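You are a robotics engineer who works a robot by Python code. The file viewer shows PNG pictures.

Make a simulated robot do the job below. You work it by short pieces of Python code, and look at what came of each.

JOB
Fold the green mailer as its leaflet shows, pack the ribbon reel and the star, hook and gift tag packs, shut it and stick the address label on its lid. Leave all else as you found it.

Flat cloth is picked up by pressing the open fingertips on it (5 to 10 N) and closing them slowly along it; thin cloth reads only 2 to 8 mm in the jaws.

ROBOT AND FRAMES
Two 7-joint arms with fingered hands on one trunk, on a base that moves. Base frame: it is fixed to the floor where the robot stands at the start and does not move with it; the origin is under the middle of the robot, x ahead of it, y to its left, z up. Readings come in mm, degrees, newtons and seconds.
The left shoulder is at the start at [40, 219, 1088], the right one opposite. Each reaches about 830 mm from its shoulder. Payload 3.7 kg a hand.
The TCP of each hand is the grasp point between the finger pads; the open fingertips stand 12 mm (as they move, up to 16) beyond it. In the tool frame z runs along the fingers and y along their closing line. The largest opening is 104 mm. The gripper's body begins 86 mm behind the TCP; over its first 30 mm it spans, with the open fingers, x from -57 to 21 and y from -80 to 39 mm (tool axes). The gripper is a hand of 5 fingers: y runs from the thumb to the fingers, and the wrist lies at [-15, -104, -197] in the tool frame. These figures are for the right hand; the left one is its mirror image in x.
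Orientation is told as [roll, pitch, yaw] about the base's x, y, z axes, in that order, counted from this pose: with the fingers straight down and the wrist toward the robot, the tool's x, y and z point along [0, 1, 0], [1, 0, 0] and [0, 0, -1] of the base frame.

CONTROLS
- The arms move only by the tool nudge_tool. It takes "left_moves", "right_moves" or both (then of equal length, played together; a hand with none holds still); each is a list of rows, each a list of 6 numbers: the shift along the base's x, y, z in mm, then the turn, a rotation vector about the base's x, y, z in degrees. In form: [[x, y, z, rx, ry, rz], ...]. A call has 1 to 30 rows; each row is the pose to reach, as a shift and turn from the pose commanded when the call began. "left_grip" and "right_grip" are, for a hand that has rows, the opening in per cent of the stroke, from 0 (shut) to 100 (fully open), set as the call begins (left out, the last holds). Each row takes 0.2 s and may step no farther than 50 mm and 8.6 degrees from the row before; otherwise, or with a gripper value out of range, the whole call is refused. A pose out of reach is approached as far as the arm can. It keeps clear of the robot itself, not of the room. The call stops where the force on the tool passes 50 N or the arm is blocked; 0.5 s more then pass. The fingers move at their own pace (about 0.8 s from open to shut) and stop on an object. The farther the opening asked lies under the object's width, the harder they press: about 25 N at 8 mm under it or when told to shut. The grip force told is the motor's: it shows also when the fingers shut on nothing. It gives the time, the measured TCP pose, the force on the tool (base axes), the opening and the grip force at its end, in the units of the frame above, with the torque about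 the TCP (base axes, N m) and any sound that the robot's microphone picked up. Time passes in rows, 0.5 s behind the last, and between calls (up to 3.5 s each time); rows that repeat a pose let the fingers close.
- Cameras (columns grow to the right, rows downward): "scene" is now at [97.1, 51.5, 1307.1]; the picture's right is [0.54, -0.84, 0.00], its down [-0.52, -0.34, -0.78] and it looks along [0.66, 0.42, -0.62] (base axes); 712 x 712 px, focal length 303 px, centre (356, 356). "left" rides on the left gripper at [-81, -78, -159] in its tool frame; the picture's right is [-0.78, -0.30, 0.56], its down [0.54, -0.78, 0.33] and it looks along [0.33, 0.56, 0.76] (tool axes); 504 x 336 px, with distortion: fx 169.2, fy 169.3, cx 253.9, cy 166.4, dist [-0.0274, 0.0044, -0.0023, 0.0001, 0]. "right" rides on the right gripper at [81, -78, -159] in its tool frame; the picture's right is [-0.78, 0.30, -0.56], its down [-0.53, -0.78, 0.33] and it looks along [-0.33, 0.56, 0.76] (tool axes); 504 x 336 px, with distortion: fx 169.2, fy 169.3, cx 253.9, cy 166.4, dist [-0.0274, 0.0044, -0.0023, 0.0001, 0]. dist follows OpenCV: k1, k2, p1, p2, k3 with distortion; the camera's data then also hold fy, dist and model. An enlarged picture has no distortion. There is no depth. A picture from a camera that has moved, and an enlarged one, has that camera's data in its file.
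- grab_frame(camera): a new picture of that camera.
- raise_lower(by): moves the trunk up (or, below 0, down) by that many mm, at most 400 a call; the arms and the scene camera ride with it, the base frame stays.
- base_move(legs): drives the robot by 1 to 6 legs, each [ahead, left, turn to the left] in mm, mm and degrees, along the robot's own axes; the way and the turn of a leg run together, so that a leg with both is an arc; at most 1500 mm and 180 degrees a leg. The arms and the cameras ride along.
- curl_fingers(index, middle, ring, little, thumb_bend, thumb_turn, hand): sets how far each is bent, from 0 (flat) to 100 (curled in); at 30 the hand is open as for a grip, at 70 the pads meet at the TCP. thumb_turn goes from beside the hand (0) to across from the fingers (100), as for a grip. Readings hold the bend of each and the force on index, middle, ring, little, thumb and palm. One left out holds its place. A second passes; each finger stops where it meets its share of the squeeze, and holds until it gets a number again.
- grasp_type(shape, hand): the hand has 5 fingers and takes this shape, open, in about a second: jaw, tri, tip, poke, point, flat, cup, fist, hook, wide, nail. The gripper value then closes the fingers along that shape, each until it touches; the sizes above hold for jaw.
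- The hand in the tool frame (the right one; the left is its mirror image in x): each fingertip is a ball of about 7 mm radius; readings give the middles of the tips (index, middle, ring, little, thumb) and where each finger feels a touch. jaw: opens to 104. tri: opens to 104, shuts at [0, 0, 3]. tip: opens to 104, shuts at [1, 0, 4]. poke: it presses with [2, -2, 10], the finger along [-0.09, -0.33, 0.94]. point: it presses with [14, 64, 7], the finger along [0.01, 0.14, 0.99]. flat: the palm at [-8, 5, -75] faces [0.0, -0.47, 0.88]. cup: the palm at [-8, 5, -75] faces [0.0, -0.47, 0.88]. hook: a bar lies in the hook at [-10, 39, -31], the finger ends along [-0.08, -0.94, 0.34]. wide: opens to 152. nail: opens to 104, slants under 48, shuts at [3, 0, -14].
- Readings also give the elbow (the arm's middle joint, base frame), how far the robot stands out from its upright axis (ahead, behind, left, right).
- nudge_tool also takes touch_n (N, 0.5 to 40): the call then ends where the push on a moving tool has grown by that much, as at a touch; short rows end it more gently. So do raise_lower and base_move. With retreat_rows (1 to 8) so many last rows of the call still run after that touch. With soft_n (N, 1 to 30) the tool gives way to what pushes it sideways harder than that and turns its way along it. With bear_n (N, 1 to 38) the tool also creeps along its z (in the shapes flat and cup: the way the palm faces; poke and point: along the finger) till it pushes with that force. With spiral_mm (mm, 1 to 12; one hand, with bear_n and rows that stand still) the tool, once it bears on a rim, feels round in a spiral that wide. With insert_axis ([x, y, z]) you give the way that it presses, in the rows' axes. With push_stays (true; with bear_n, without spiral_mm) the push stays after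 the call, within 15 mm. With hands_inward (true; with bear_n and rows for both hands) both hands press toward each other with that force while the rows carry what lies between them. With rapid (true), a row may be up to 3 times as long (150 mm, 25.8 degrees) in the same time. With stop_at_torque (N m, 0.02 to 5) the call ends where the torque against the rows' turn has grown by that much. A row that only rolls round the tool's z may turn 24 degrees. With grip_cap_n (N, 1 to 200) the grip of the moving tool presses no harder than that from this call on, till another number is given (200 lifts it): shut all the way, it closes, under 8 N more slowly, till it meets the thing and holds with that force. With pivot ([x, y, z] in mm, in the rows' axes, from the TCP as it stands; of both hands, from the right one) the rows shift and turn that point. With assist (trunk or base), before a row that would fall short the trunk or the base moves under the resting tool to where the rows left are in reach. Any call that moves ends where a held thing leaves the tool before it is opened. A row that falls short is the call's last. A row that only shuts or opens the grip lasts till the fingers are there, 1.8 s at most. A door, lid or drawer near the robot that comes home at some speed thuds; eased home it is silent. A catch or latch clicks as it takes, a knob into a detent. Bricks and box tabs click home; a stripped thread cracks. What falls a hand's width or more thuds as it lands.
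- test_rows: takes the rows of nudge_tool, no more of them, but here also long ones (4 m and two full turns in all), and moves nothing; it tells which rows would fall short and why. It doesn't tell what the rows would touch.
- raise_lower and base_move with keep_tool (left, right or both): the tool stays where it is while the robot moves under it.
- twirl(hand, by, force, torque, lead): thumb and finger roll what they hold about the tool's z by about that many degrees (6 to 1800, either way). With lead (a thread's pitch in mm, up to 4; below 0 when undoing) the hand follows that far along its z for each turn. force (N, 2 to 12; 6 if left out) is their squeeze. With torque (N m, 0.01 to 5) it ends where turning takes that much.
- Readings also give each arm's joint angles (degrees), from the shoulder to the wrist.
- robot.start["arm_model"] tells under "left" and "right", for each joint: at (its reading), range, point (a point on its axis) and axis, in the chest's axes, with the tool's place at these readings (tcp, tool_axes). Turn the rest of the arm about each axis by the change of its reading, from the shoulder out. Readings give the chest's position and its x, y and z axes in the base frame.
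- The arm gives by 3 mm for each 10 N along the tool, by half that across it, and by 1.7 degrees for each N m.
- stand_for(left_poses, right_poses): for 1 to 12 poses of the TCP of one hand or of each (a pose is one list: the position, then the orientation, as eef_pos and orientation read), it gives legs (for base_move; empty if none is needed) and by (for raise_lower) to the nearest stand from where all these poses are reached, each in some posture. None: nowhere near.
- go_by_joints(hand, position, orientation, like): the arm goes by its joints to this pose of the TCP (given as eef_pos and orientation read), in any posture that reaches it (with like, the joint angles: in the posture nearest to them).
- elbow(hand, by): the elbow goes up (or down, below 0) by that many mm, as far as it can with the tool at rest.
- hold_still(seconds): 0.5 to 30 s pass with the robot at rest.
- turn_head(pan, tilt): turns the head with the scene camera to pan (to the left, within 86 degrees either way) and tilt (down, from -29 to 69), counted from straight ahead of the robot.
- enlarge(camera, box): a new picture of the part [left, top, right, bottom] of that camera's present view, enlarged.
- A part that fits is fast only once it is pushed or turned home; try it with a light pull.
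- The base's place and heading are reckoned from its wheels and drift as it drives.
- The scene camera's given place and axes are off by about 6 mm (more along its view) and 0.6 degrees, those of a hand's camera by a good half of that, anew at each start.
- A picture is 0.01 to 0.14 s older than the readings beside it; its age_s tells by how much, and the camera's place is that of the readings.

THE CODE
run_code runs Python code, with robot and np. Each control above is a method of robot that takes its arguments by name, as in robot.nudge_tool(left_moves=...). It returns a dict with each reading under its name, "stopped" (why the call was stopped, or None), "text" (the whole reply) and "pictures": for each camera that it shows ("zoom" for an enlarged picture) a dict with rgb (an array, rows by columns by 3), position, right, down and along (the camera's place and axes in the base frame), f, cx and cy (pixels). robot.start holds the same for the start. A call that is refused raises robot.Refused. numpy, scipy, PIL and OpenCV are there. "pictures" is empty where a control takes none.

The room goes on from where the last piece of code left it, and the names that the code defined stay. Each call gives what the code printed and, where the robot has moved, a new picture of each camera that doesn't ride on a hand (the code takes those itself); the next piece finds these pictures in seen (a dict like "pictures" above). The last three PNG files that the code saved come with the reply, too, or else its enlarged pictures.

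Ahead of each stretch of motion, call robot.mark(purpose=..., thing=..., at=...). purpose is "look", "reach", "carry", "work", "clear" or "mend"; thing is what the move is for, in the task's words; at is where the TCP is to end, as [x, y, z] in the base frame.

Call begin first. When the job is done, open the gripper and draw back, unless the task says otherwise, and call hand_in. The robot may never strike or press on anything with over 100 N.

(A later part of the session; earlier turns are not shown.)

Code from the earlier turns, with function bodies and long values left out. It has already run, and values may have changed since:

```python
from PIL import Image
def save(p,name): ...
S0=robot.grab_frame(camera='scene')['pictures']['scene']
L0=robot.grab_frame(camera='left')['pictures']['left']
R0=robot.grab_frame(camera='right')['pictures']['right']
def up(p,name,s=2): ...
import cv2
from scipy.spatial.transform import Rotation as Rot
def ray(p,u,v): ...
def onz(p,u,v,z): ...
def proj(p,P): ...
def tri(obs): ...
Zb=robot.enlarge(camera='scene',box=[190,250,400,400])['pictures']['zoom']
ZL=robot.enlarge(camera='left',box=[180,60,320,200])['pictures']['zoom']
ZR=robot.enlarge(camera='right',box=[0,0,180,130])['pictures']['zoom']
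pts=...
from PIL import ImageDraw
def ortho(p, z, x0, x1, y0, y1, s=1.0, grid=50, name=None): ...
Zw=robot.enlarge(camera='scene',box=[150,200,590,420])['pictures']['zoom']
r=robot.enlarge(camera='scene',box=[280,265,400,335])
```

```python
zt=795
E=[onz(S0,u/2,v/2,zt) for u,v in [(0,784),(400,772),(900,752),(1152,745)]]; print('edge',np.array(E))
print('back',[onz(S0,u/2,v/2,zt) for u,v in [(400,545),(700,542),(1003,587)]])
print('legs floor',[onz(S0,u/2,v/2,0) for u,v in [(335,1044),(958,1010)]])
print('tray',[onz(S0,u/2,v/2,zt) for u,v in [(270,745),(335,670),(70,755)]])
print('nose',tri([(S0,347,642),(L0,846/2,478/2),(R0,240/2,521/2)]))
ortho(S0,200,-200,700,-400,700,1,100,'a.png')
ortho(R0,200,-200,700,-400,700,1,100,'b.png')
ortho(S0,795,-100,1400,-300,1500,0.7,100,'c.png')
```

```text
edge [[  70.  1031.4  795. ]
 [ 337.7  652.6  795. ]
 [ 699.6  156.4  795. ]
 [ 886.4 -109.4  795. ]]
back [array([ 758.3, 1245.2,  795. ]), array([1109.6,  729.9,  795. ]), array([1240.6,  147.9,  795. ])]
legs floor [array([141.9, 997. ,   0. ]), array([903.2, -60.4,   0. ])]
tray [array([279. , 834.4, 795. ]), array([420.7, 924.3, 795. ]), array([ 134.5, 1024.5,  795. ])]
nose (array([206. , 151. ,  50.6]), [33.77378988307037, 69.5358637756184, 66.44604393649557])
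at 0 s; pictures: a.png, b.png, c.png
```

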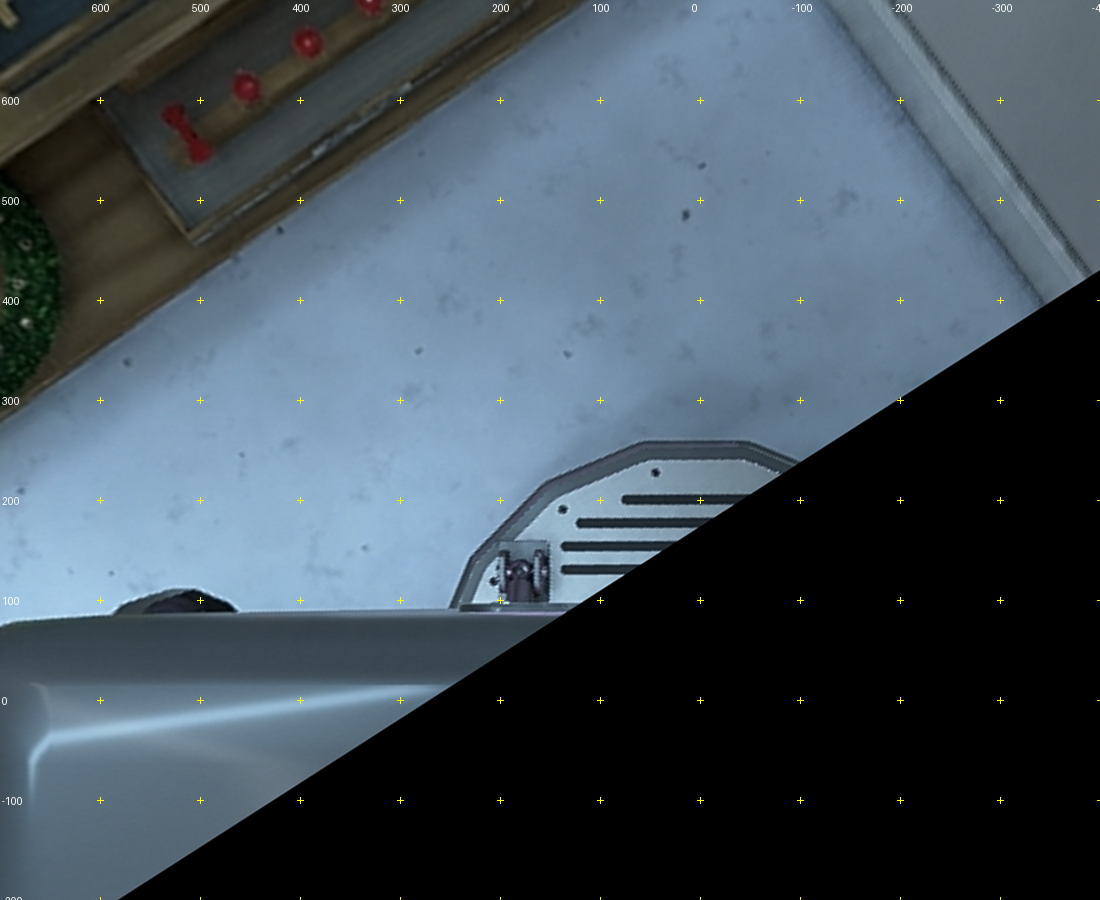

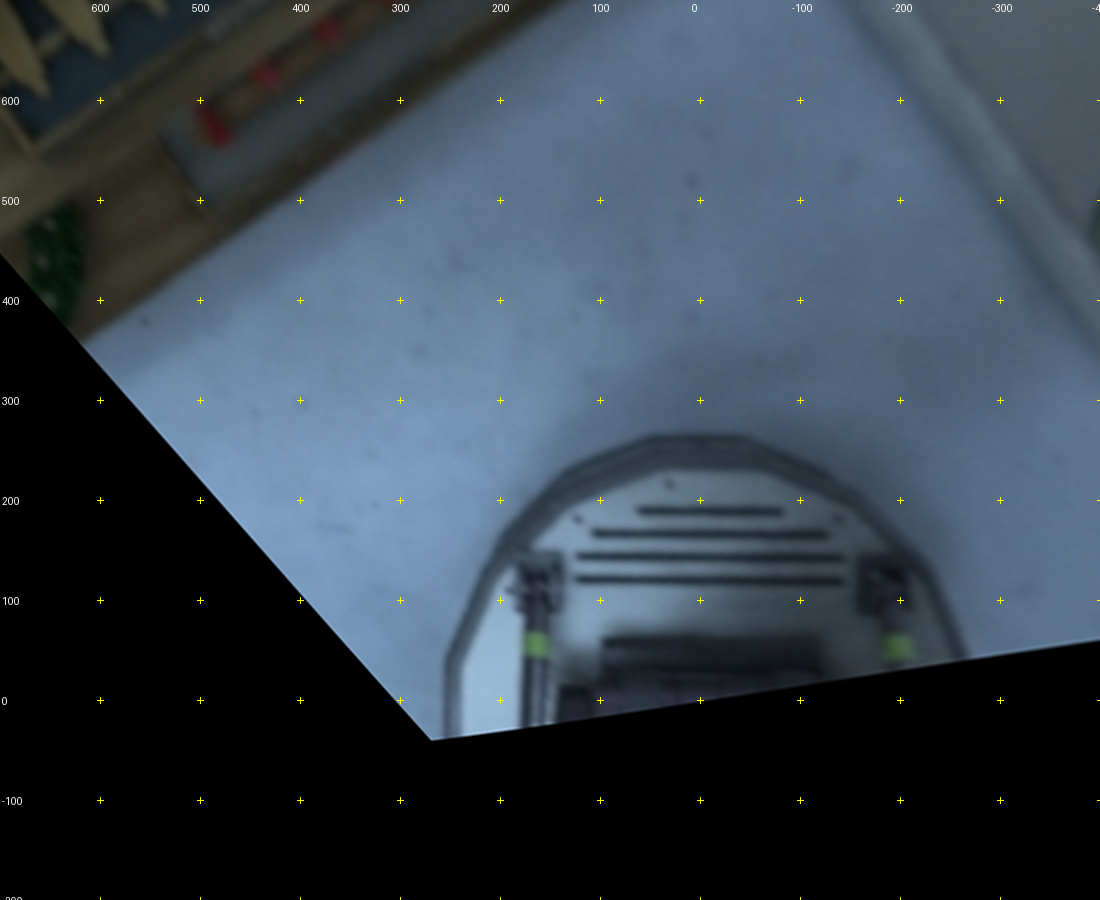

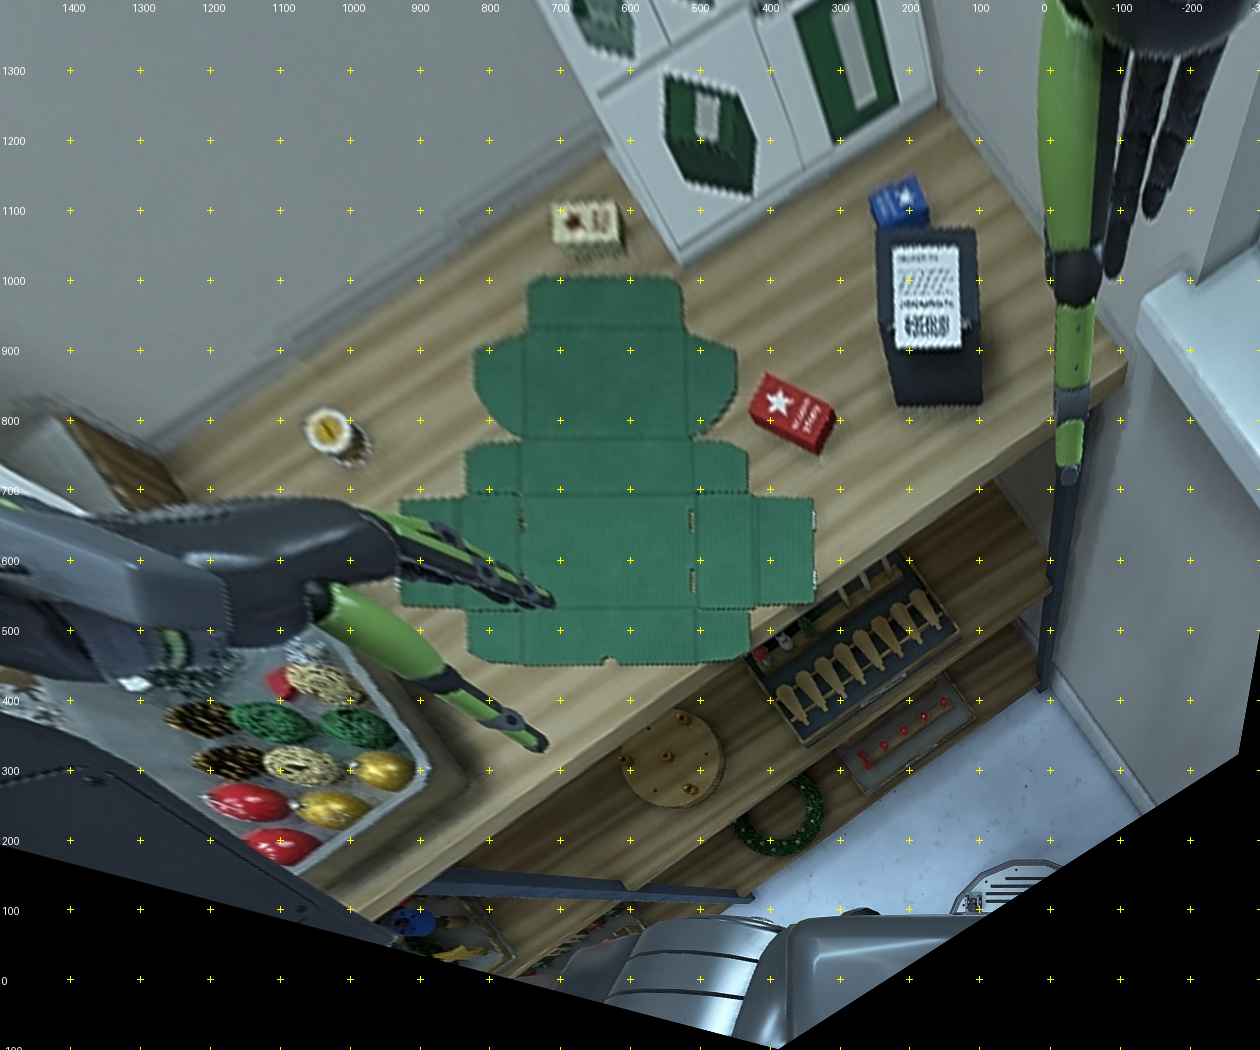

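```python
R00=np.array([[0,1,0],[1,0,0],[0,0,-1]],float).T
def Rof(o): return Rot.from_euler('xyz',o,degrees=True).as_matrix()@R00
def ori(R): return Rot.from_matrix(R@R00.T).as_euler('xyz',degrees=True)
def plane_view(p,O,ex,ey,a0,a1,b0,b1,s=3,grid=20,name=None,marks=[]):
    # image right = ex, image down = ey
    W=int((a1-a0)*s);H=int((b1-b0)*s)
    A,B=np.meshgrid(a0+(np.arange(W)+.5)/s,b0+(np.arange(H)+.5)/s)
    P=np.asarray(O)+A[...,None]*np.asarray(ex)+B[...,None]*np.asarray(ey)
    uv=proj(p,P).astype(np.float32)
    I=Image.fromarray(cv2.remap(p['rgb'],uv[...,0]-.5,uv[...,1]-.5,cv2.INTER_CUBIC));d=ImageDraw.Draw(I)
    for a in range(int(np.ceil(a0/grid))*grid,int(a1),grid):
        d.text(((a-a0)*s-8,2),str(a),fill=(255,255,0))
        for b in range(int(np.ceil(b0/grid))*grid,int(b1),grid):
            u=(a-a0)*s;v=(b-b0)*s;d.line([u-2,v,u+2,v],fill=(255,255,0));d.line([u,v-2,u,v+2],fill=(255,255,0))
    for b in range(int(np.ceil(b0/grid))*grid,int(b1),grid): d.text((2,(b-b0)*s-5),str(b),fill=(255,255,0))
    for a,b in marks:
        u=(a-a0)*s;v=(b-b0)*s;d.ellipse([u-7*s,v-7*s,u+7*s,v+7*s],outline=(255,0,0))
    if name:I.save(name)
    return I
st=robot.start
Zh=robot.enlarge(camera='scene',box=[0,180,260,400])['pictures']['zoom'];save(Zh,'a.png')
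RL=Rof(st['left_orientation']);pl=np.array(st['left_eef_pos'])
plane_view(Zh,pl+RL@[-10,0,0],RL[:,1],RL[:,2],-200,120,-260,40,3.5,20,'b.png',marks=[(58.4,2.9),(-58.7,2)])
Zh2=robot.enlarge(camera='scene',box=[440,130,712,410])['pictures']['zoom'];save(Zh2,'c.png')
```

```text
at 0 s; pictures: a.png, b.png, c.png
```

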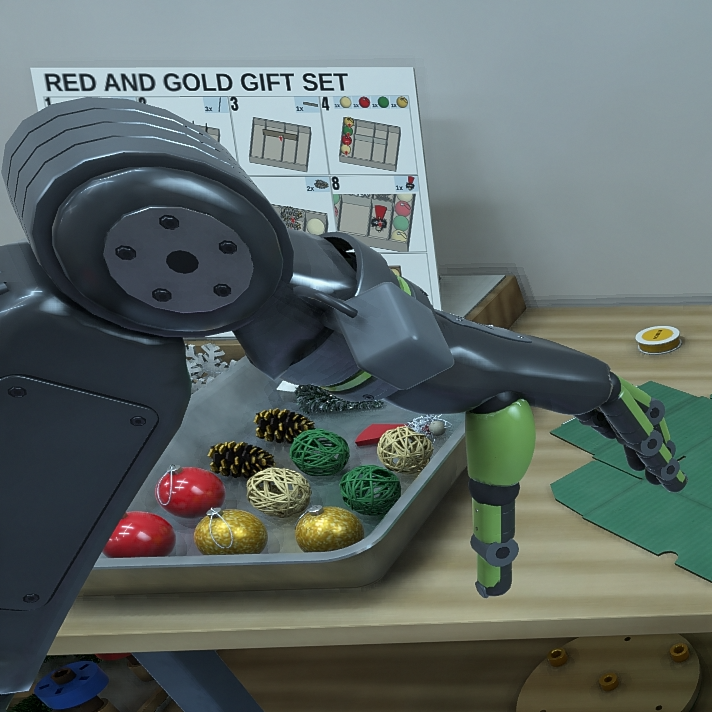

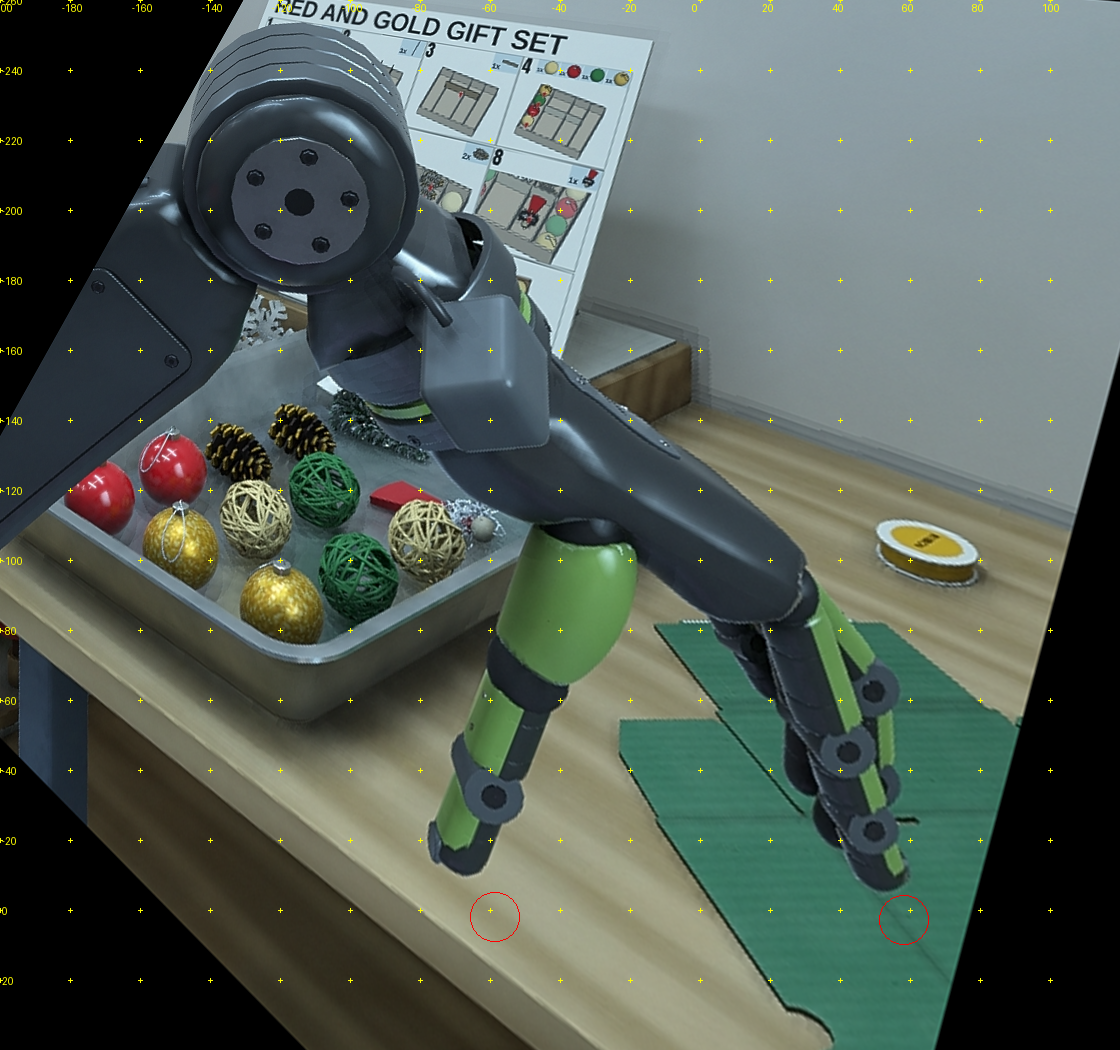

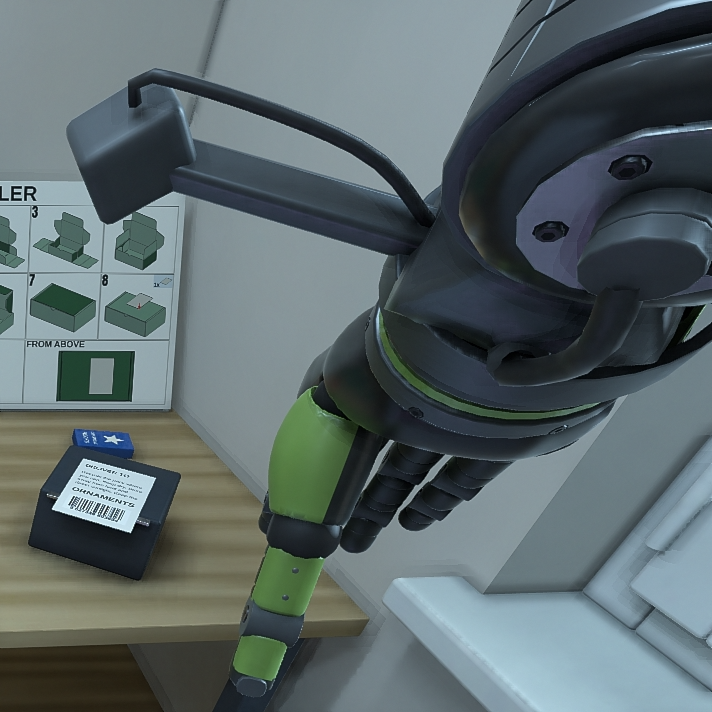

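```python
from scipy.optimize import least_squares
AM=robot.start['arm_model']
HD=35.6
RT=Rot.from_euler('z',HD,degrees=True).as_matrix()   # table frame -> base frame
def fk(h,q,full=False):
    m=AM[h];R=np.eye(3);t=np.zeros(3);pts=[]
    for i in range(7):
        a=np.array(m['axis'][i]);a/=np.linalg.norm(a);p=np.array(m['point'][i])
        pts.append(R@p+t)
        th=np.radians(q[i]-m['at'][i]);K=np.array([[0,-a[2],a[1]],[a[2],0,-a[0]],[-a[1],a[0],0]])
        Ri=np.eye(3)+np.sin(th)*K+(1-np.cos(th))*K@K
        t=R@(p-Ri@p)+t;R=R@Ri
    P=R@np.array(m['tcp'])+t;Rt=R@np.array(m['tool_axes']).T
    return (P,Rt,pts) if full else (P,Rt)
def ik(h,P,R,q0,w=0.02,marg=3):
    rg=np.array(AM[h]['range']);lo=rg[:,0]+marg;hi=rg[:,1]-marg;q0=np.clip(q0,lo+.01,hi-.01);mid=(lo+hi)/2
    def f(q):
        p,r=fk(h,q);return np.r_[p-P,200*Rot.from_matrix(r@R.T).as_rotvec(),w*(q-q0),0.5*((q-mid)/(hi-lo)*2)**3]
    s=least_squares(f,q0,bounds=(lo,hi),max_nfev=60)
    return s.x,np.linalg.norm(s.fun[:6])
def Rz(a):return Rot.from_euler('z',a,degrees=True).as_matrix()
def Ry(a):return Rot.from_euler('y',a,degrees=True).as_matrix()
def Rx(a):return Rot.from_euler('x',a,degrees=True).as_matrix()
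def HR(yaw=0,fwd=0,roll=0):
    # hand attitude in the table frame: fwd>0 lifts the tool z from down to ahead; roll about the heading
    return Rz(yaw)@Rx(roll)@Ry(-fwd)@R00
# flat fingers point 62 deg ahead of tool z
def tcp_for(tipP,R,tip): return np.array(tipP,float)-R@np.array(tip,float)
flat_tip=np.array([10,106,-19])
for so,zc in [(370,1088),(370,1200),(420,1088),(420,1200)]:
    C=np.array([657-so,160,zc]);print('standoff',so,'chest',zc)
    T=[('left','drag0',[863,157,800],HR(-35),[0,0,0]),('left','drag1',[680,160,800],HR(0),[0,0,0]),('left','lever',[680,160,805],HR(0,15),[0,0,0]),
       ('right','wing0',[945,10,810],HR(55,15),flat_tip),('right','wing1',[715,10,950],HR(90,15),flat_tip),('right','front0',[555,80,775],HR(45,28),flat_tip),
       ('right','front1',[640,80,850],HR(45,15),flat_tip),('right','earb',[790,-20,830],HR(90,5),flat_tip),('right','side0',[645,-30,775],HR(15,28),flat_tip),
       ('right','roll0',[690,50,860],HR(90,45),[0,0,0]),('right','roll1',[690,40,825],HR(90,0),[0,0,0])]
    for h,n,P,R,tip in T:
        q0=np.array([-10,50,50,110,70,-70,10.]) if h=='left' else np.array([-10,50,-50,110,-70,70,-10.])
        q,e=ik(h,tcp_for(P,R,tip)-C,R,q0);print('  ',n,np.round(q),round(e,1),np.round(fk(h,q,True)[2][3]+C))
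ortho(L0,0,-400,700,-200,1000,0.7,100,'a.png')
```

```text
standoff 370 chest 1088
   drag0 [ 47.   5. -37.  81.  30. -79.   4.] 0.0 [570. 393. 885.]
   drag1 [  37.   11.  -59.  121.    6. -112.   62.] 0.2 [523. 420. 843.]
   lever [  5.  -6. -45. 127. -34. -92.  30.] 0.0 [370. 332. 777.]
   wing0 [ 50.  39. -43.  63. -84.  56. 123.] 0.0 [ 532. -249.  934.]
   wing1 [ 53.  60. -42.  93. -60.  83. 116.] 0.0 [ 470. -330.  998.]
   front0 [-50.  56. -15. 135. -20.  -5.  41.] 0.0 [ 200. -322.  958.]
   front1 [  5.  80. -39. 141.  45. -26.  20.] 28.8 [ 348. -371. 1020.]
   earb [ 56.  46. -47.  67. -76.  87. 101.] 0.0 [ 524. -281.  971.]
   side0 [-52.  35.  -2. 135. -17. -17.  40.] 0.0 [ 134. -242.  911.]
   roll0 [ 36.  55. -47. 100. -38.  57.  95.] 0.0 [ 452. -311.  936.]
   roll1 [ 43.  40. -39. 110. -96.  85. 142.] 0.0 [ 509. -253.  912.]
standoff 370 chest 1200
   drag0 [ 35.  -4. -25.  70.  18. -66. -11.] 0.0 [522. 349. 952.]
   drag1 [  3.  -4. -38. 111. -23. -85.  33.] 0.0 [360. 341. 887.]
   lever [ -9.  -6. -37. 114. -39. -65.  34.] 0.0 [292. 330. 889.]
   wing0 [ 48.  30. -49.  41. -72.  50. 101.] 0.0 [ 544. -208. 1021.]
   wing1 [ 41.  57. -44.  87. -64.  75. 103.] 0.0 [ 458. -320. 1071.]
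   front0 [-39.  44. -24. 112. -23.   9.  36.] 0.0 [ 193. -274. 1005.]
   front1 [ -1.  68. -51. 132.   6. -26.  38.] 0.0 [ 338. -350. 1067.]
   earb [ 50.  40. -50.  53. -78.  80.  88.] 0.0 [ 527. -253. 1046.]
   side0 [-25.  55. -45. 111. 102.  36. -65.] 0.1 [ 258. -311. 1016.]
   roll0 [ 28.  46. -48.  85. -40.  62.  80.] 0.0 [ 446. -278. 1001.]
   roll1 [  28.   34.  -37.  101. -107.   80.  128.] 0.0 [ 468. -229.  970.]
standoff 420 chest 1088
   drag0 [ 51.  -4. -25.  64.  23. -76.  -9.] 0.0 [533. 346. 904.]
   drag1 [  26.   -3.  -40.  113.   -9. -106.   37.] 0.0 [430. 350. 812.]
   lever [ 13.  -6. -40. 119. -28. -90.  31.] 0.0 [362. 333. 786.]
   wing0 [ 61.  29. -49.  39. -78.  58. 111.] 0.0 [ 531. -204.  962.]
   wing1 [ 60.  52. -45.  79. -63.  87. 112.] 0.0 [ 462. -303.  997.]
   front0 [-33.  61. -25. 132. -15.  -9.  45.] 0.0 [ 206. -336.  944.]
   front1 [ 23.  74. -50. 141.  38. -37.  28.] 0.0 [ 328. -362.  999.]
   earb [ 65.  37. -52.  46. -78.  90.  93.] 0.0 [ 522. -238.  990.]
   side0 [-39.  40.  -8. 132. -13. -24.  42.] 0.0 [ 139. -264.  886.]
   roll0 [ 42.  47. -48.  87. -40.  63.  96.] 0.0 [ 438. -284.  929.]
   roll1 [ 49.  36. -43.  97. -95.  85. 136.] 0.0 [ 487. -236.  927.]
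standoff 420 chest 1200
   drag0 [ 46.  -5. -27.  51.  24. -58. -13.] 0.1 [515. 342. 994.]
   drag1 [ 11.  -5. -35. 102. -19. -83.  33.] 0.0 [353. 337. 895.]
   lever [ -1.  -8. -34. 106. -34. -65.  33.] 0.0 [289. 325. 888.]
   wing0 [ 61.  16. -59.   8. -57.  54.  83.] 11.7 [ 553. -134. 1061.]
   wing1 [ 49.  49. -47.  73. -66.  80. 100.] 0.0 [ 451. -291. 1067.]
   front0 [-27.  47. -31. 109. -21.   5.  41.] 0.0 [ 191. -285.  992.]
   front1 [ 15.  66. -59. 126.  19. -25.  32.] 0.0 [ 324. -343. 1062.]
   earb [ 62.  26. -55.  21. -78.  84.  74.] 0.1 [ 540. -187. 1075.]
   side0 [-34.  28. -11. 109. -21.  -6.  39.] 0.0 [ 136. -205.  954.]
   roll0 [ 35.  39. -48.  71. -43.  68.  81.] 0.0 [ 433. -249.  997.]
   roll1 [  37.   32.  -42.   89. -103.   78.  124.] 0.0 [ 456. -216.  989.]
at 0 s; pictures: a.png
```

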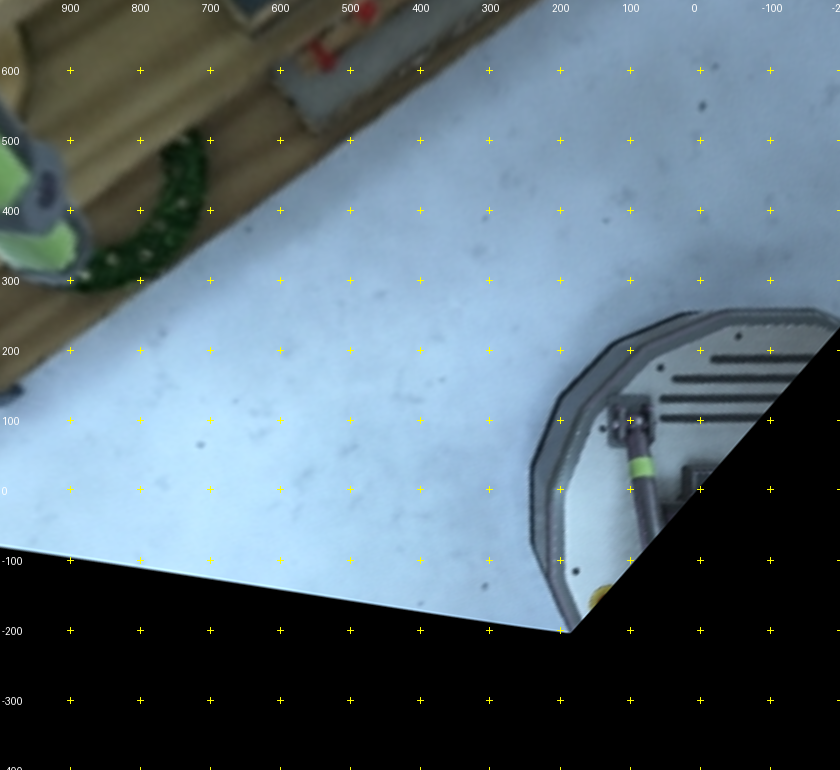

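```python
LAST={}
def upd(r):
    global LAST
    LAST={**LAST,**{k:v for k,v in r.items() if k not in('pictures',)}}
    return r
upd(robot.start)
def T2B(p): return RT@np.array(p,float)
def B2T(p): return RT.T@np.array(p,float)
def drive_to(u,v,hd=HD,**kw):
    x,y,h=LAST['robot x, y, heading'];d=Rz(-h)@(T2B([u,v,0])-[x,y,0]);th=np.radians(hd-h)
    if abs(th)>1e-3:
        V=np.array([[np.sin(th),-(1-np.cos(th))],[1-np.cos(th),np.sin(th)]])/th;a=np.linalg.solve(V,d[:2])
    else:a=d[:2]
    return upd(robot.base_move(legs=[[float(a[0]),float(a[1]),float(hd-h)]],**kw))
robot.mark(purpose='reach',thing='green mailer blank',at=T2B([600,400,1080]).tolist())
r=upd(robot.raise_lower(by=80))
r=drive_to(267,160);print(r['stopped'])
r=upd(robot.turn_head(pan=0,tilt=50));print(r['text'])
```

```text
None
t: 5.6
left_eef_pos: [113.3, 828.7, 1080.1]
left_orientation: [-0.1, 0.1, 34.9]
left_ft_force: [0.2, -0.4, -0.7]
left_ft_torque: [0.01, 0.0, 0.03]
left_gripper_width: 103.8
left_gripper_force: 0.1
left_shape: jaw
left_bend: [30.0, 30.0, 30.0, 30.0, 30.0, 97.0]
left_finger forces: [0.1, 0.0, 0.0, 0.0, 0.0, 0.1]
left_fingertips: [[-5.7, 58.4, 2.9], [11.6, 58.2, 3.8], [27.4, 59.6, 0.5], [42.8, 56.9, -18.9], [0.5, -58.7, 2.0]]
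left_joint angles: [-29.0, 67.7, 71.6, 127.1, 85.3, -98.6, 15.9]
left_elbow: [-181.8, 717.3, 1075.4]
right_eef_pos: [458.9, 549.3, 1167.6]
right_orientation: [-0.1, 0.2, 34.9]
right_ft_force: [0.0, -0.4, -0.5]
right_ft_torque: [0.03, 0.0, 0.01]
right_gripper_width: 103.5
right_gripper_force: 0.0
right_shape: jaw
right_bend: [30.0, 30.0, 30.0, 30.0, 30.0, 97.0]
right_finger forces: [0.0, 0.0, 0.0, 0.0, 0.1, 0.0]
right_fingertips: [[6.3, 58.3, 2.7], [-10.9, 59.5, 4.1], [-28.0, 59.0, 0.5], [-43.0, 56.9, -19.6], [-0.2, -58.3, 2.3]]
right_joint angles: [114.0, 15.1, -77.6, 103.6, -100.3, 101.5, -93.8]
right_elbow: [545.8, 240.9, 1297.4]
trunk travel left (down, up): [-405.0, 66.0]
robot x, y, heading: [119.4, 292.1, 34.9]
stands out: [502.0, 341.0, 585.0, 339.0]
chest position: [119.5, 292.1, 1167.2]
chest axes: [[0.8203, 0.572, -0.0009], [-0.572, 0.8203, -0.002], [-0.0004, 0.0022, 1.0]]
head pan, tilt: [0.1, 50.0]
at 6 s; pictures: scene
```

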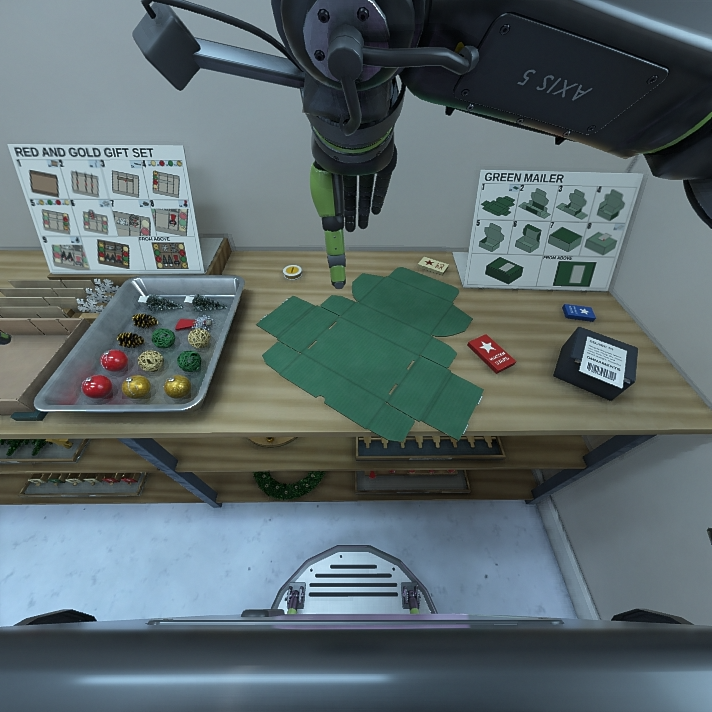

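```python
def zoom(box,cam='scene',name=None):
    p=robot.enlarge(camera=cam,box=[int(b) for b in box])['pictures']['zoom']
    if name: save(p,name)
    return p
def grab(cam,name=None,s=2):
    r=robot.grab_frame(camera=cam);p=r['pictures'][cam]
    if name: up(p,name,s)
    return p
S1=seen['scene'];ST1=dict(LAST)
print({k:v for k,v in S1.items() if k!='rgb'})
Z1=zoom([250,230,490,450],name='a.png')
Z1h=zoom([290,170,410,295])
def tipsB(h,st=None):
    st=st or LAST
    return np.array(st[h+'_eef_pos'])+np.array(st[h+'_fingertips'])@Rof(st[h+'_orientation']).T
def draw_pts(p,P,name,rad=7,s=1,lines=[]):
    I=Image.fromarray(p['rgb']);I=I.resize((I.width*s,I.height*s),Image.LANCZOS);d=ImageDraw.Draw(I)
    for X in P:
        u,v=proj(p,X)*s;rr=rad*p['f']*s/((X-p['position'])@p['along'])
        d.ellipse([u-rr,v-rr,u+rr,v+rr],outline=(255,0,0))
    for L in lines:
        uv=proj(p,np.array(L))*s;d.line([tuple(a) for a in uv],fill=(255,255,0))
    I.save(name)
draw_pts(Z1h,tipsB('right'),'b.png');print(proj(Z1h,tipsB('right')))
R1=grab('right');L1=grab('left')
im=Image.new('RGB',(1008,1344));up(R1,'t.png');im.paste(Image.open('t.png'),(0,0));up(L1,'t.png');im.paste(Image.open('t.png'),(0,672));import os;os.remove('t.png');im.save('c.png')
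```

```text
{'position': array([ 202.1,  350. , 1370. ]), 'right': array([ 0.6, -0.8,  0. ]), 'down': array([-0.6, -0.4, -0.6]), 'along': array([ 0.5,  0.4, -0.8]), 'f': 302.6, 'cx': 356.0, 'cy': 356.0, 'age_s': 0.035}
[[293.3 366.3]
 [367.  369.5]
 [440.2 355.9]
 [509.5 274.7]
 [304.3 674.6]]
at 6 s; pictures: a.png, b.png, c.png
```

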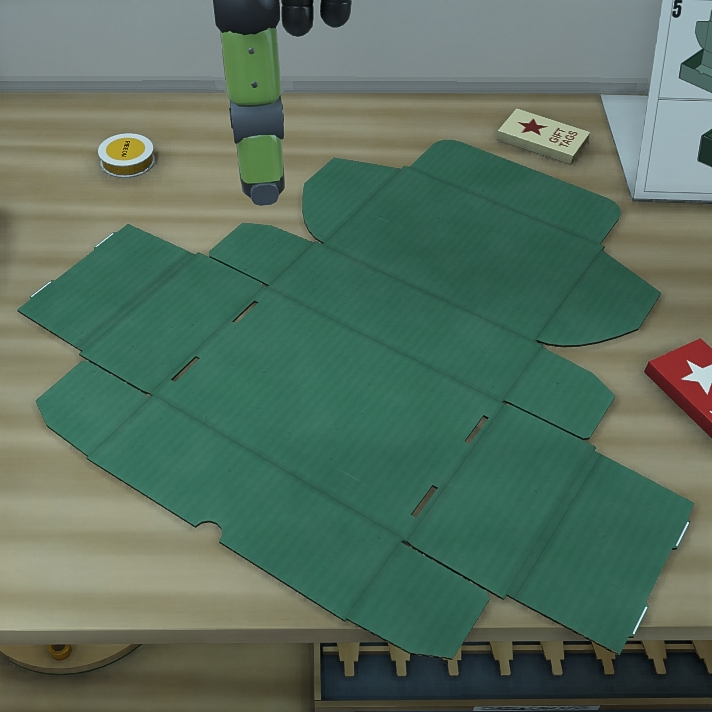

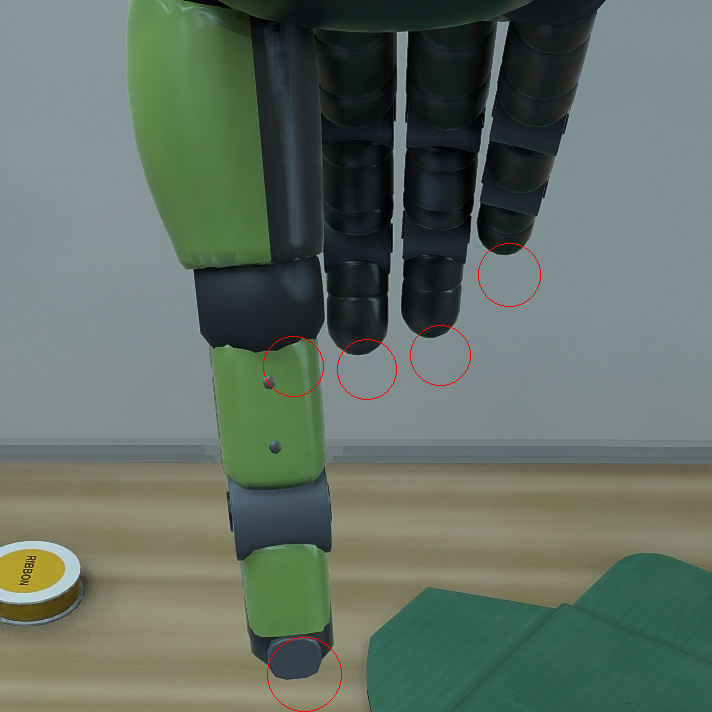

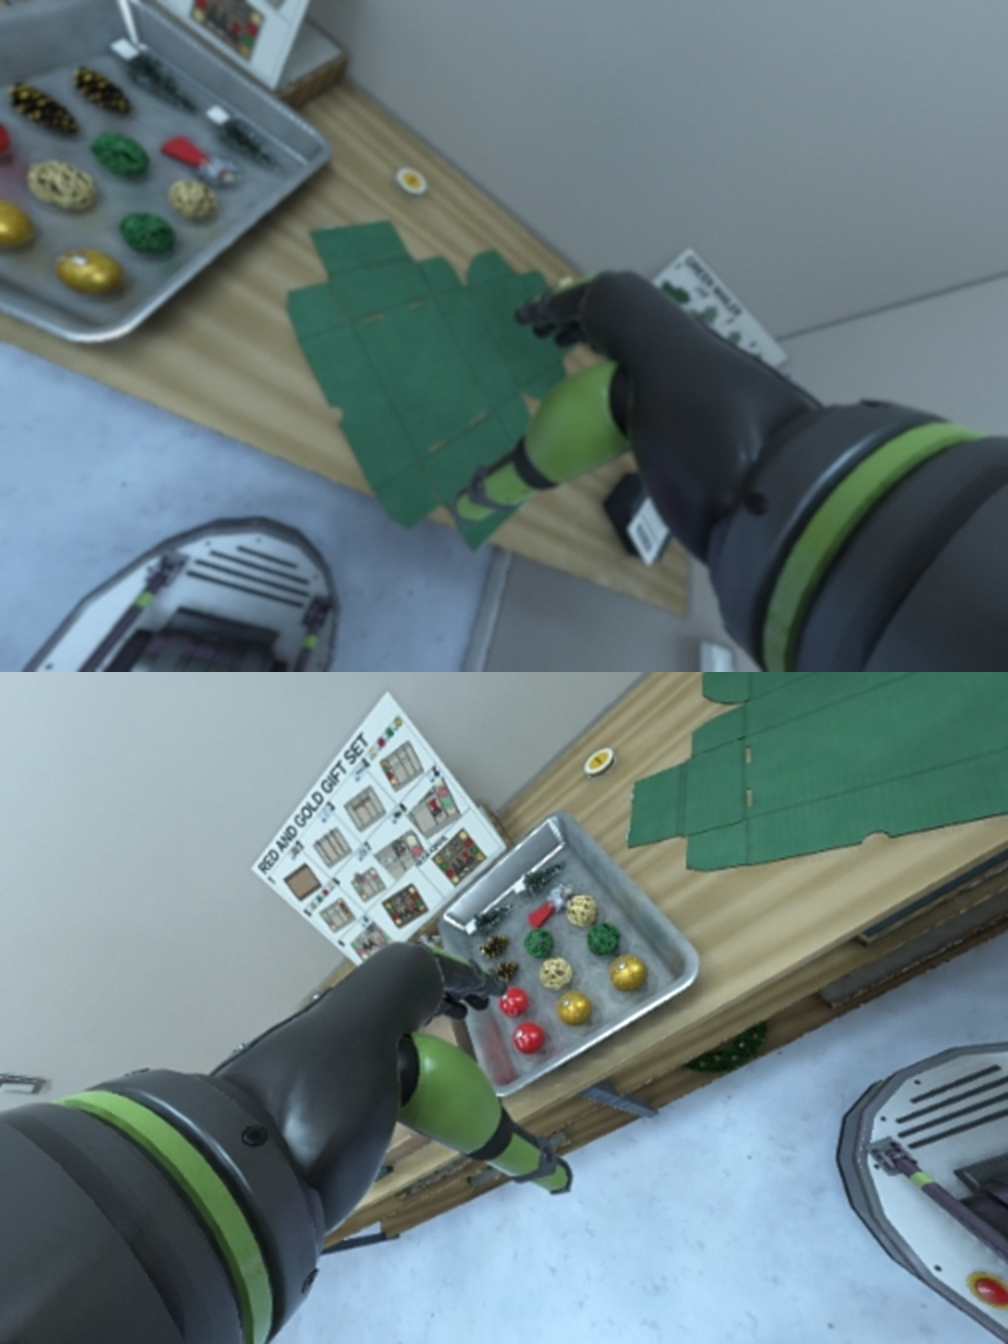

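```python
ZLh=zoom([220,110,320,280],'left');ZRh=zoom([200,110,320,280],'right')
draw_pts(ZLh,tipsB('left'),'t1.png',s=2);draw_pts(ZRh,tipsB('right'),'t2.png',s=2)
def stack(names,out,horiz=False):
    ims=[Image.open(n).convert('RGB') if isinstance(n,str) else n for n in names]
    W=sum(i.width for i in ims) if horiz else max(i.width for i in ims);H=max(i.height for i in ims) if horiz else sum(i.height for i in ims)
    I=Image.new('RGB',(W,H));o=0
    for i in ims:
        I.paste(i,(o,0) if horiz else (0,o));o+=i.width if horiz else i.height
    for n in names:
        if isinstance(n,str) and n!=out and os.path.exists(n): os.remove(n)
    I.save(out)
stack(['t1.png','t2.png'],'a.png')
ZL1=zoom([300,0,504,110],'left');ZR1=zoom([130,100,310,285],'right')
up(ZL1,'b.png');up(ZR1,'c.png')
```

```text
at 6 s; pictures: a.png, b.png, c.png
```

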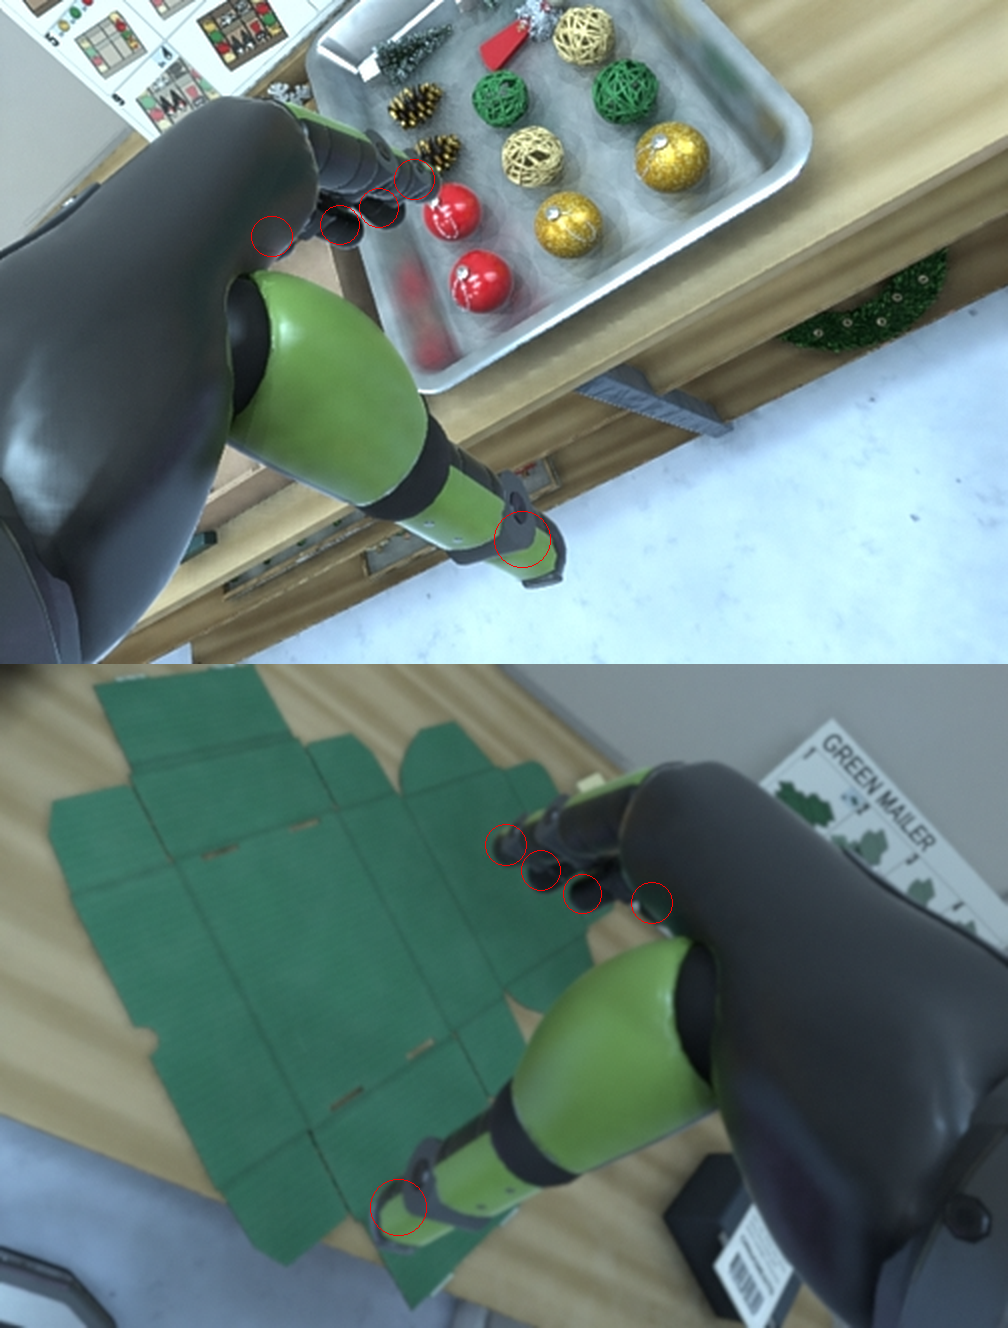

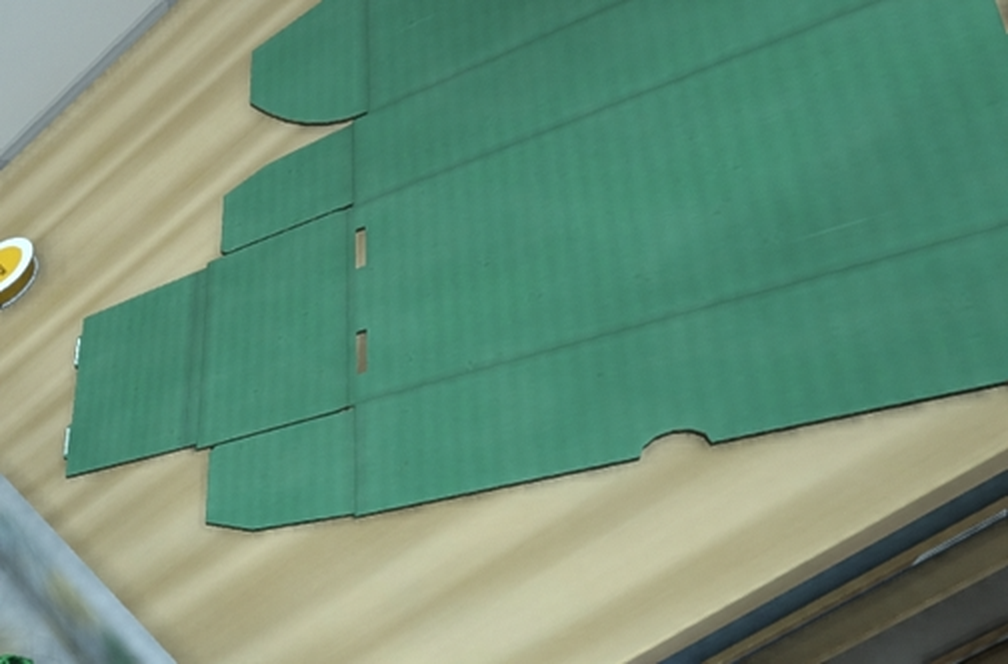

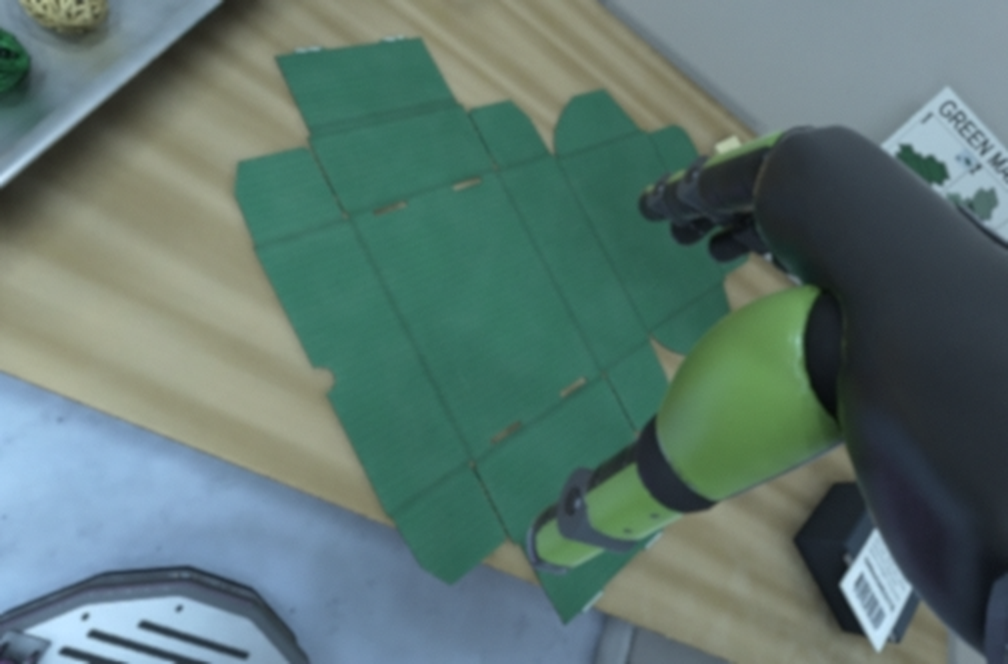

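```python
CAL={'scene':np.zeros(6),'left':np.zeros(6),'right':np.zeros(6)}
def corr(p,c):
    M=np.stack([p['right'],p['down'],p['along']],1);U,_,Vt=np.linalg.svd(M);M=U@Vt
    M2=M@Rot.from_rotvec(np.radians(c[:3])).as_matrix()
    q=dict(p);q['position']=p['position']+M@c[3:];q['right'],q['down'],q['along']=M2.T
    return q
h=lambda d:{k:(a/2,b/2) for k,(a,b) in d.items()}
OB=[(Zb,'scene',0,dict(LB=(259,327),RB=(461,406),RF=(398,459),lb=(160,268),lf=(37,331),rb=(657,455),rf=(558,562),rw=(661,306),lw=(373,217),fl=(76,436),fr=(299,547)),1.2),
(Z1,'scene',1,dict(LB=(245,312),LF=(185,368),RB=(476,429),RF=(424,500),lb=(128,225),lf=(18,309),rb=(693,503),rf=(619,653),rw=(661,293),lw=(333,158),fl=(87,459),fr=(345,620)),1.2),
(ZL1,'left',1,h(dict(LB=(361,248),LF=(362,352),lb=(84,319),lf=(67,475),fl=(355,515),lw=(252,51))),1),
(ZR1,'right',1,h(dict(LB=(467,184),LF=(390,208),RB=(573,387),RF=(507,433),lb=(421,37),lf=(276,56),rf=(565,624),lw=(604,90),fl=(254,248),fr=(392,517))),1),
(ZL,'left',0,dict(RB=(248,156),RF=(266,196),rb=(338,60),rf=(394,124),rw=(237,43)),1),
(ZR,'right',0,dict(RB=(156,103),RF=(55,140),rb=(368,214),rf=(255,296),rw=(397,77)),1)]
tR1=tipsB('right',ST1);tL1=tipsB('left',ST1);tL0=tipsB('left',robot.start)
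TIPOBS=[(Z1h,'scene',tR1[1],(357,325),5),(Z1h,'scene',tR1[2],(431,308),5),(Z1h,'scene',tR1[3],(504,228),5),(Z1h,'scene',tR1[4],(293,643),10),
(Zh,'scene',tL0[0],(674,481),3),(Zh,'scene',tL0[4],(494,583),4)]
for i,uv in zip([0,1,2,4],[(420,182),(384,212),(343,230),(535,553)]):TIPOBS.append((ZLh,'left',tL1[i],np.array(uv)/2,2.5 if i<4 else 5))
for i,uv in zip([0,1,2,4],[(509,184),(544,207),(587,228),(400,550)]):TIPOBS.append((ZRh,'right',tR1[i],np.array(uv)/2,2.5 if i<4 else 5))
def shape_pts(s):
    sx,sy,fx,fy,wx,wy,gx,gy=s
    return dict(LB=(sx,sy),LF=(-sx,sy),RB=(sx,-sy),RF=(-sx,-sy),lb=(fx,fy),lf=(-fx,fy),rb=(fx,-fy),rf=(-fx,-fy),lw=(wx,wy),rw=(wx,-wy),fl=(gx,gy),fr=(gx,-gy))
def resid(x):
    C={'scene':x[0:6],'left':x[6:12],'right':x[12:18]};z=x[18];pose=[x[19:22],x[22:25]];sp=shape_pts(x[25:33]);res=[]
    for p,c,k,ob,sg in OB:
        q=corr(p,C[c])
        for n,uv in ob.items():
            P=Rz(pose[k][2])@[sp[n][0],sp[n][1],0]+[pose[k][0],pose[k][1],z];res+=list((proj(q,P)-uv)/sg)
    for p,c,P,uv,sg in TIPOBS: res+=list((proj(corr(p,C[c]),P)-uv)/sg)
    res+=list(x[0:6]/[.6,.6,.6,5,5,8])+list(x[6:12]/[.35,.35,.35,3,3,4])+list(x[12:18]/[.35,.35,.35,3,3,4])+list((pose[0]-pose[1])/[8,8,1])
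    return np.array(res)
x0=np.r_[np.zeros(18),797,610,630,0,610,630,0,42,120,76,295,290,187,-162,124]
s=least_squares(resid,x0);x=s.x;sd=np.sqrt(np.diag(np.linalg.inv(s.jac.T@s.jac)))
np.set_printoptions(precision=2)
print(x[:18].reshape(3,6));print(sd[:18].reshape(3,6));print(x[18:],sd[18:]);print(np.sqrt(np.mean(s.fun**2)));print(np.round(s.fun,1))
CAL={'scene':x[0:6],'left':x[6:12],'right':x[12:18]};XB=x.copy()
```

```text
[[-0.37  0.47 -0.12 -0.48  3.67  9.02]
 [ 0.51 -0.18  0.12 -1.13  0.27 -1.22]
 [ 0.25 -0.18  0.1  -0.79  0.13 -2.12]]
[[0.11 0.17 0.12 1.51 1.17 1.32]
 [0.17 0.16 0.12 1.17 1.12 2.02]
 [0.14 0.17 0.13 1.17 1.09 1.57]]
[ 803.9   594.77  601.97    0.46  595.22  604.68    0.36   40.73  114.09   71.04  278.71  274.26  177.08 -153.89  117.89] [2.68 3.03 2.26 0.17 2.12 1.05 0.16 0.38 0.62 0.52 1.37 1.81 1.01 0.94 0.66]
0.49442189433203404
[-0.1  0.7  0.1  0.6  0.1  0.1  0.7 -0.4 -0.  -0.1 -0.9 -0.5  0.5  1.2  0.3  0.  -0.5 -0.5  0.2 -0.1 -0.1 -0.   0.1 -0.   0.4  0.7  0.2  0.3  0.4
  0.6 -0.4 -0.6 -0.1  0.6  0.   0.1  0.  -0.2 -0.6 -0.2 -0.1 -0.5 -0.2 -1.3 -0.  -0.2  0.  -0.3  0.1 -0.5  0.2 -0.4 -0.4 -0.1  0.1 -0.   0.1  0.7
  0.4 -0.1  0.5  0.3  0.4  0.  -0.4 -0.3 -0.2  0.3 -0.2  0.3  0.5  0.6  0.1 -0.8 -0.1  0.  -1.7  0.1 -0.5 -0.6 -0.1  0.4  0.9 -0.1 -0.5  1.4 -0.5
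 -0.8 -0.1  0.2  0.2  0.1 -0.5  0.1  0.9 -0.5 -0.6 -0.6 -0.2 -0.1  0.   0.6 -0.3 -0.3 -0.2 -1.1 -0.1  0.3  0.6 -0.2 -0.   0.5  0.1  0.2  0.6  0.1
 -0.5 -0.9  0.2 -0.1  0.2  0.4 -0.2  0.8  0.5 -0.8 -0.6  0.8 -0.2 -0.1  0.7  1.1  1.5 -0.5  0.4 -0.4  0.1 -0.3  0.7 -0.5  0.3 -0.3  0.  -0.5 -0.1
 -0.3  0.1]
at 6 s; pictures: none, as the robot has not moved
```

```python
_zoom=zoom;_grab=grab
def cor(p,cam): 
    q=corr(p,CAL[cam]);q['raw']=p;return q
def zoom(box,cam='scene',name=None): return cor(_zoom(box,cam,name),cam)
def grab(cam,name=None,s=2): return cor(_grab(cam,name,s),cam)
ZT=803.9
c=np.array([XB[22],XB[23],ZT]);Rb=Rz(XB[24])
plane_view(cor(Z1,'scene'),c,-Rb[:,1],-Rb[:,0],-300,300,-390,170,2.4,20,'a.png')
Zw1=zoom([0,180,712,460])
def topT(p,z,u0,u1,v0,v1,s=2,grid=50,name=None):
    # labels: across = -v, down = -u
    return plane_view(p,[0,0,z],-RT[:,1],-RT[:,0],-v1,-v0,-u1,-u0,s,grid,name)
topT(Zw1,801,550,1400,-650,800,1,50,'b.png')
print(B2T(c))
S1c=cor(S1,'scene')
for uv in [(10,436),(200,434),(600,431),(700,430)]:print(B2T(onz(S1c,*uv,801)))
```

```text
[835.97 145.18 803.9 ]
[635.36 831.67 801.  ]
[635.95 465.15 801.  ]
[ 634.62 -331.8   801.  ]
[ 634.82 -536.62  801.  ]
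at 6 s; pictures: a.png, b.png
```

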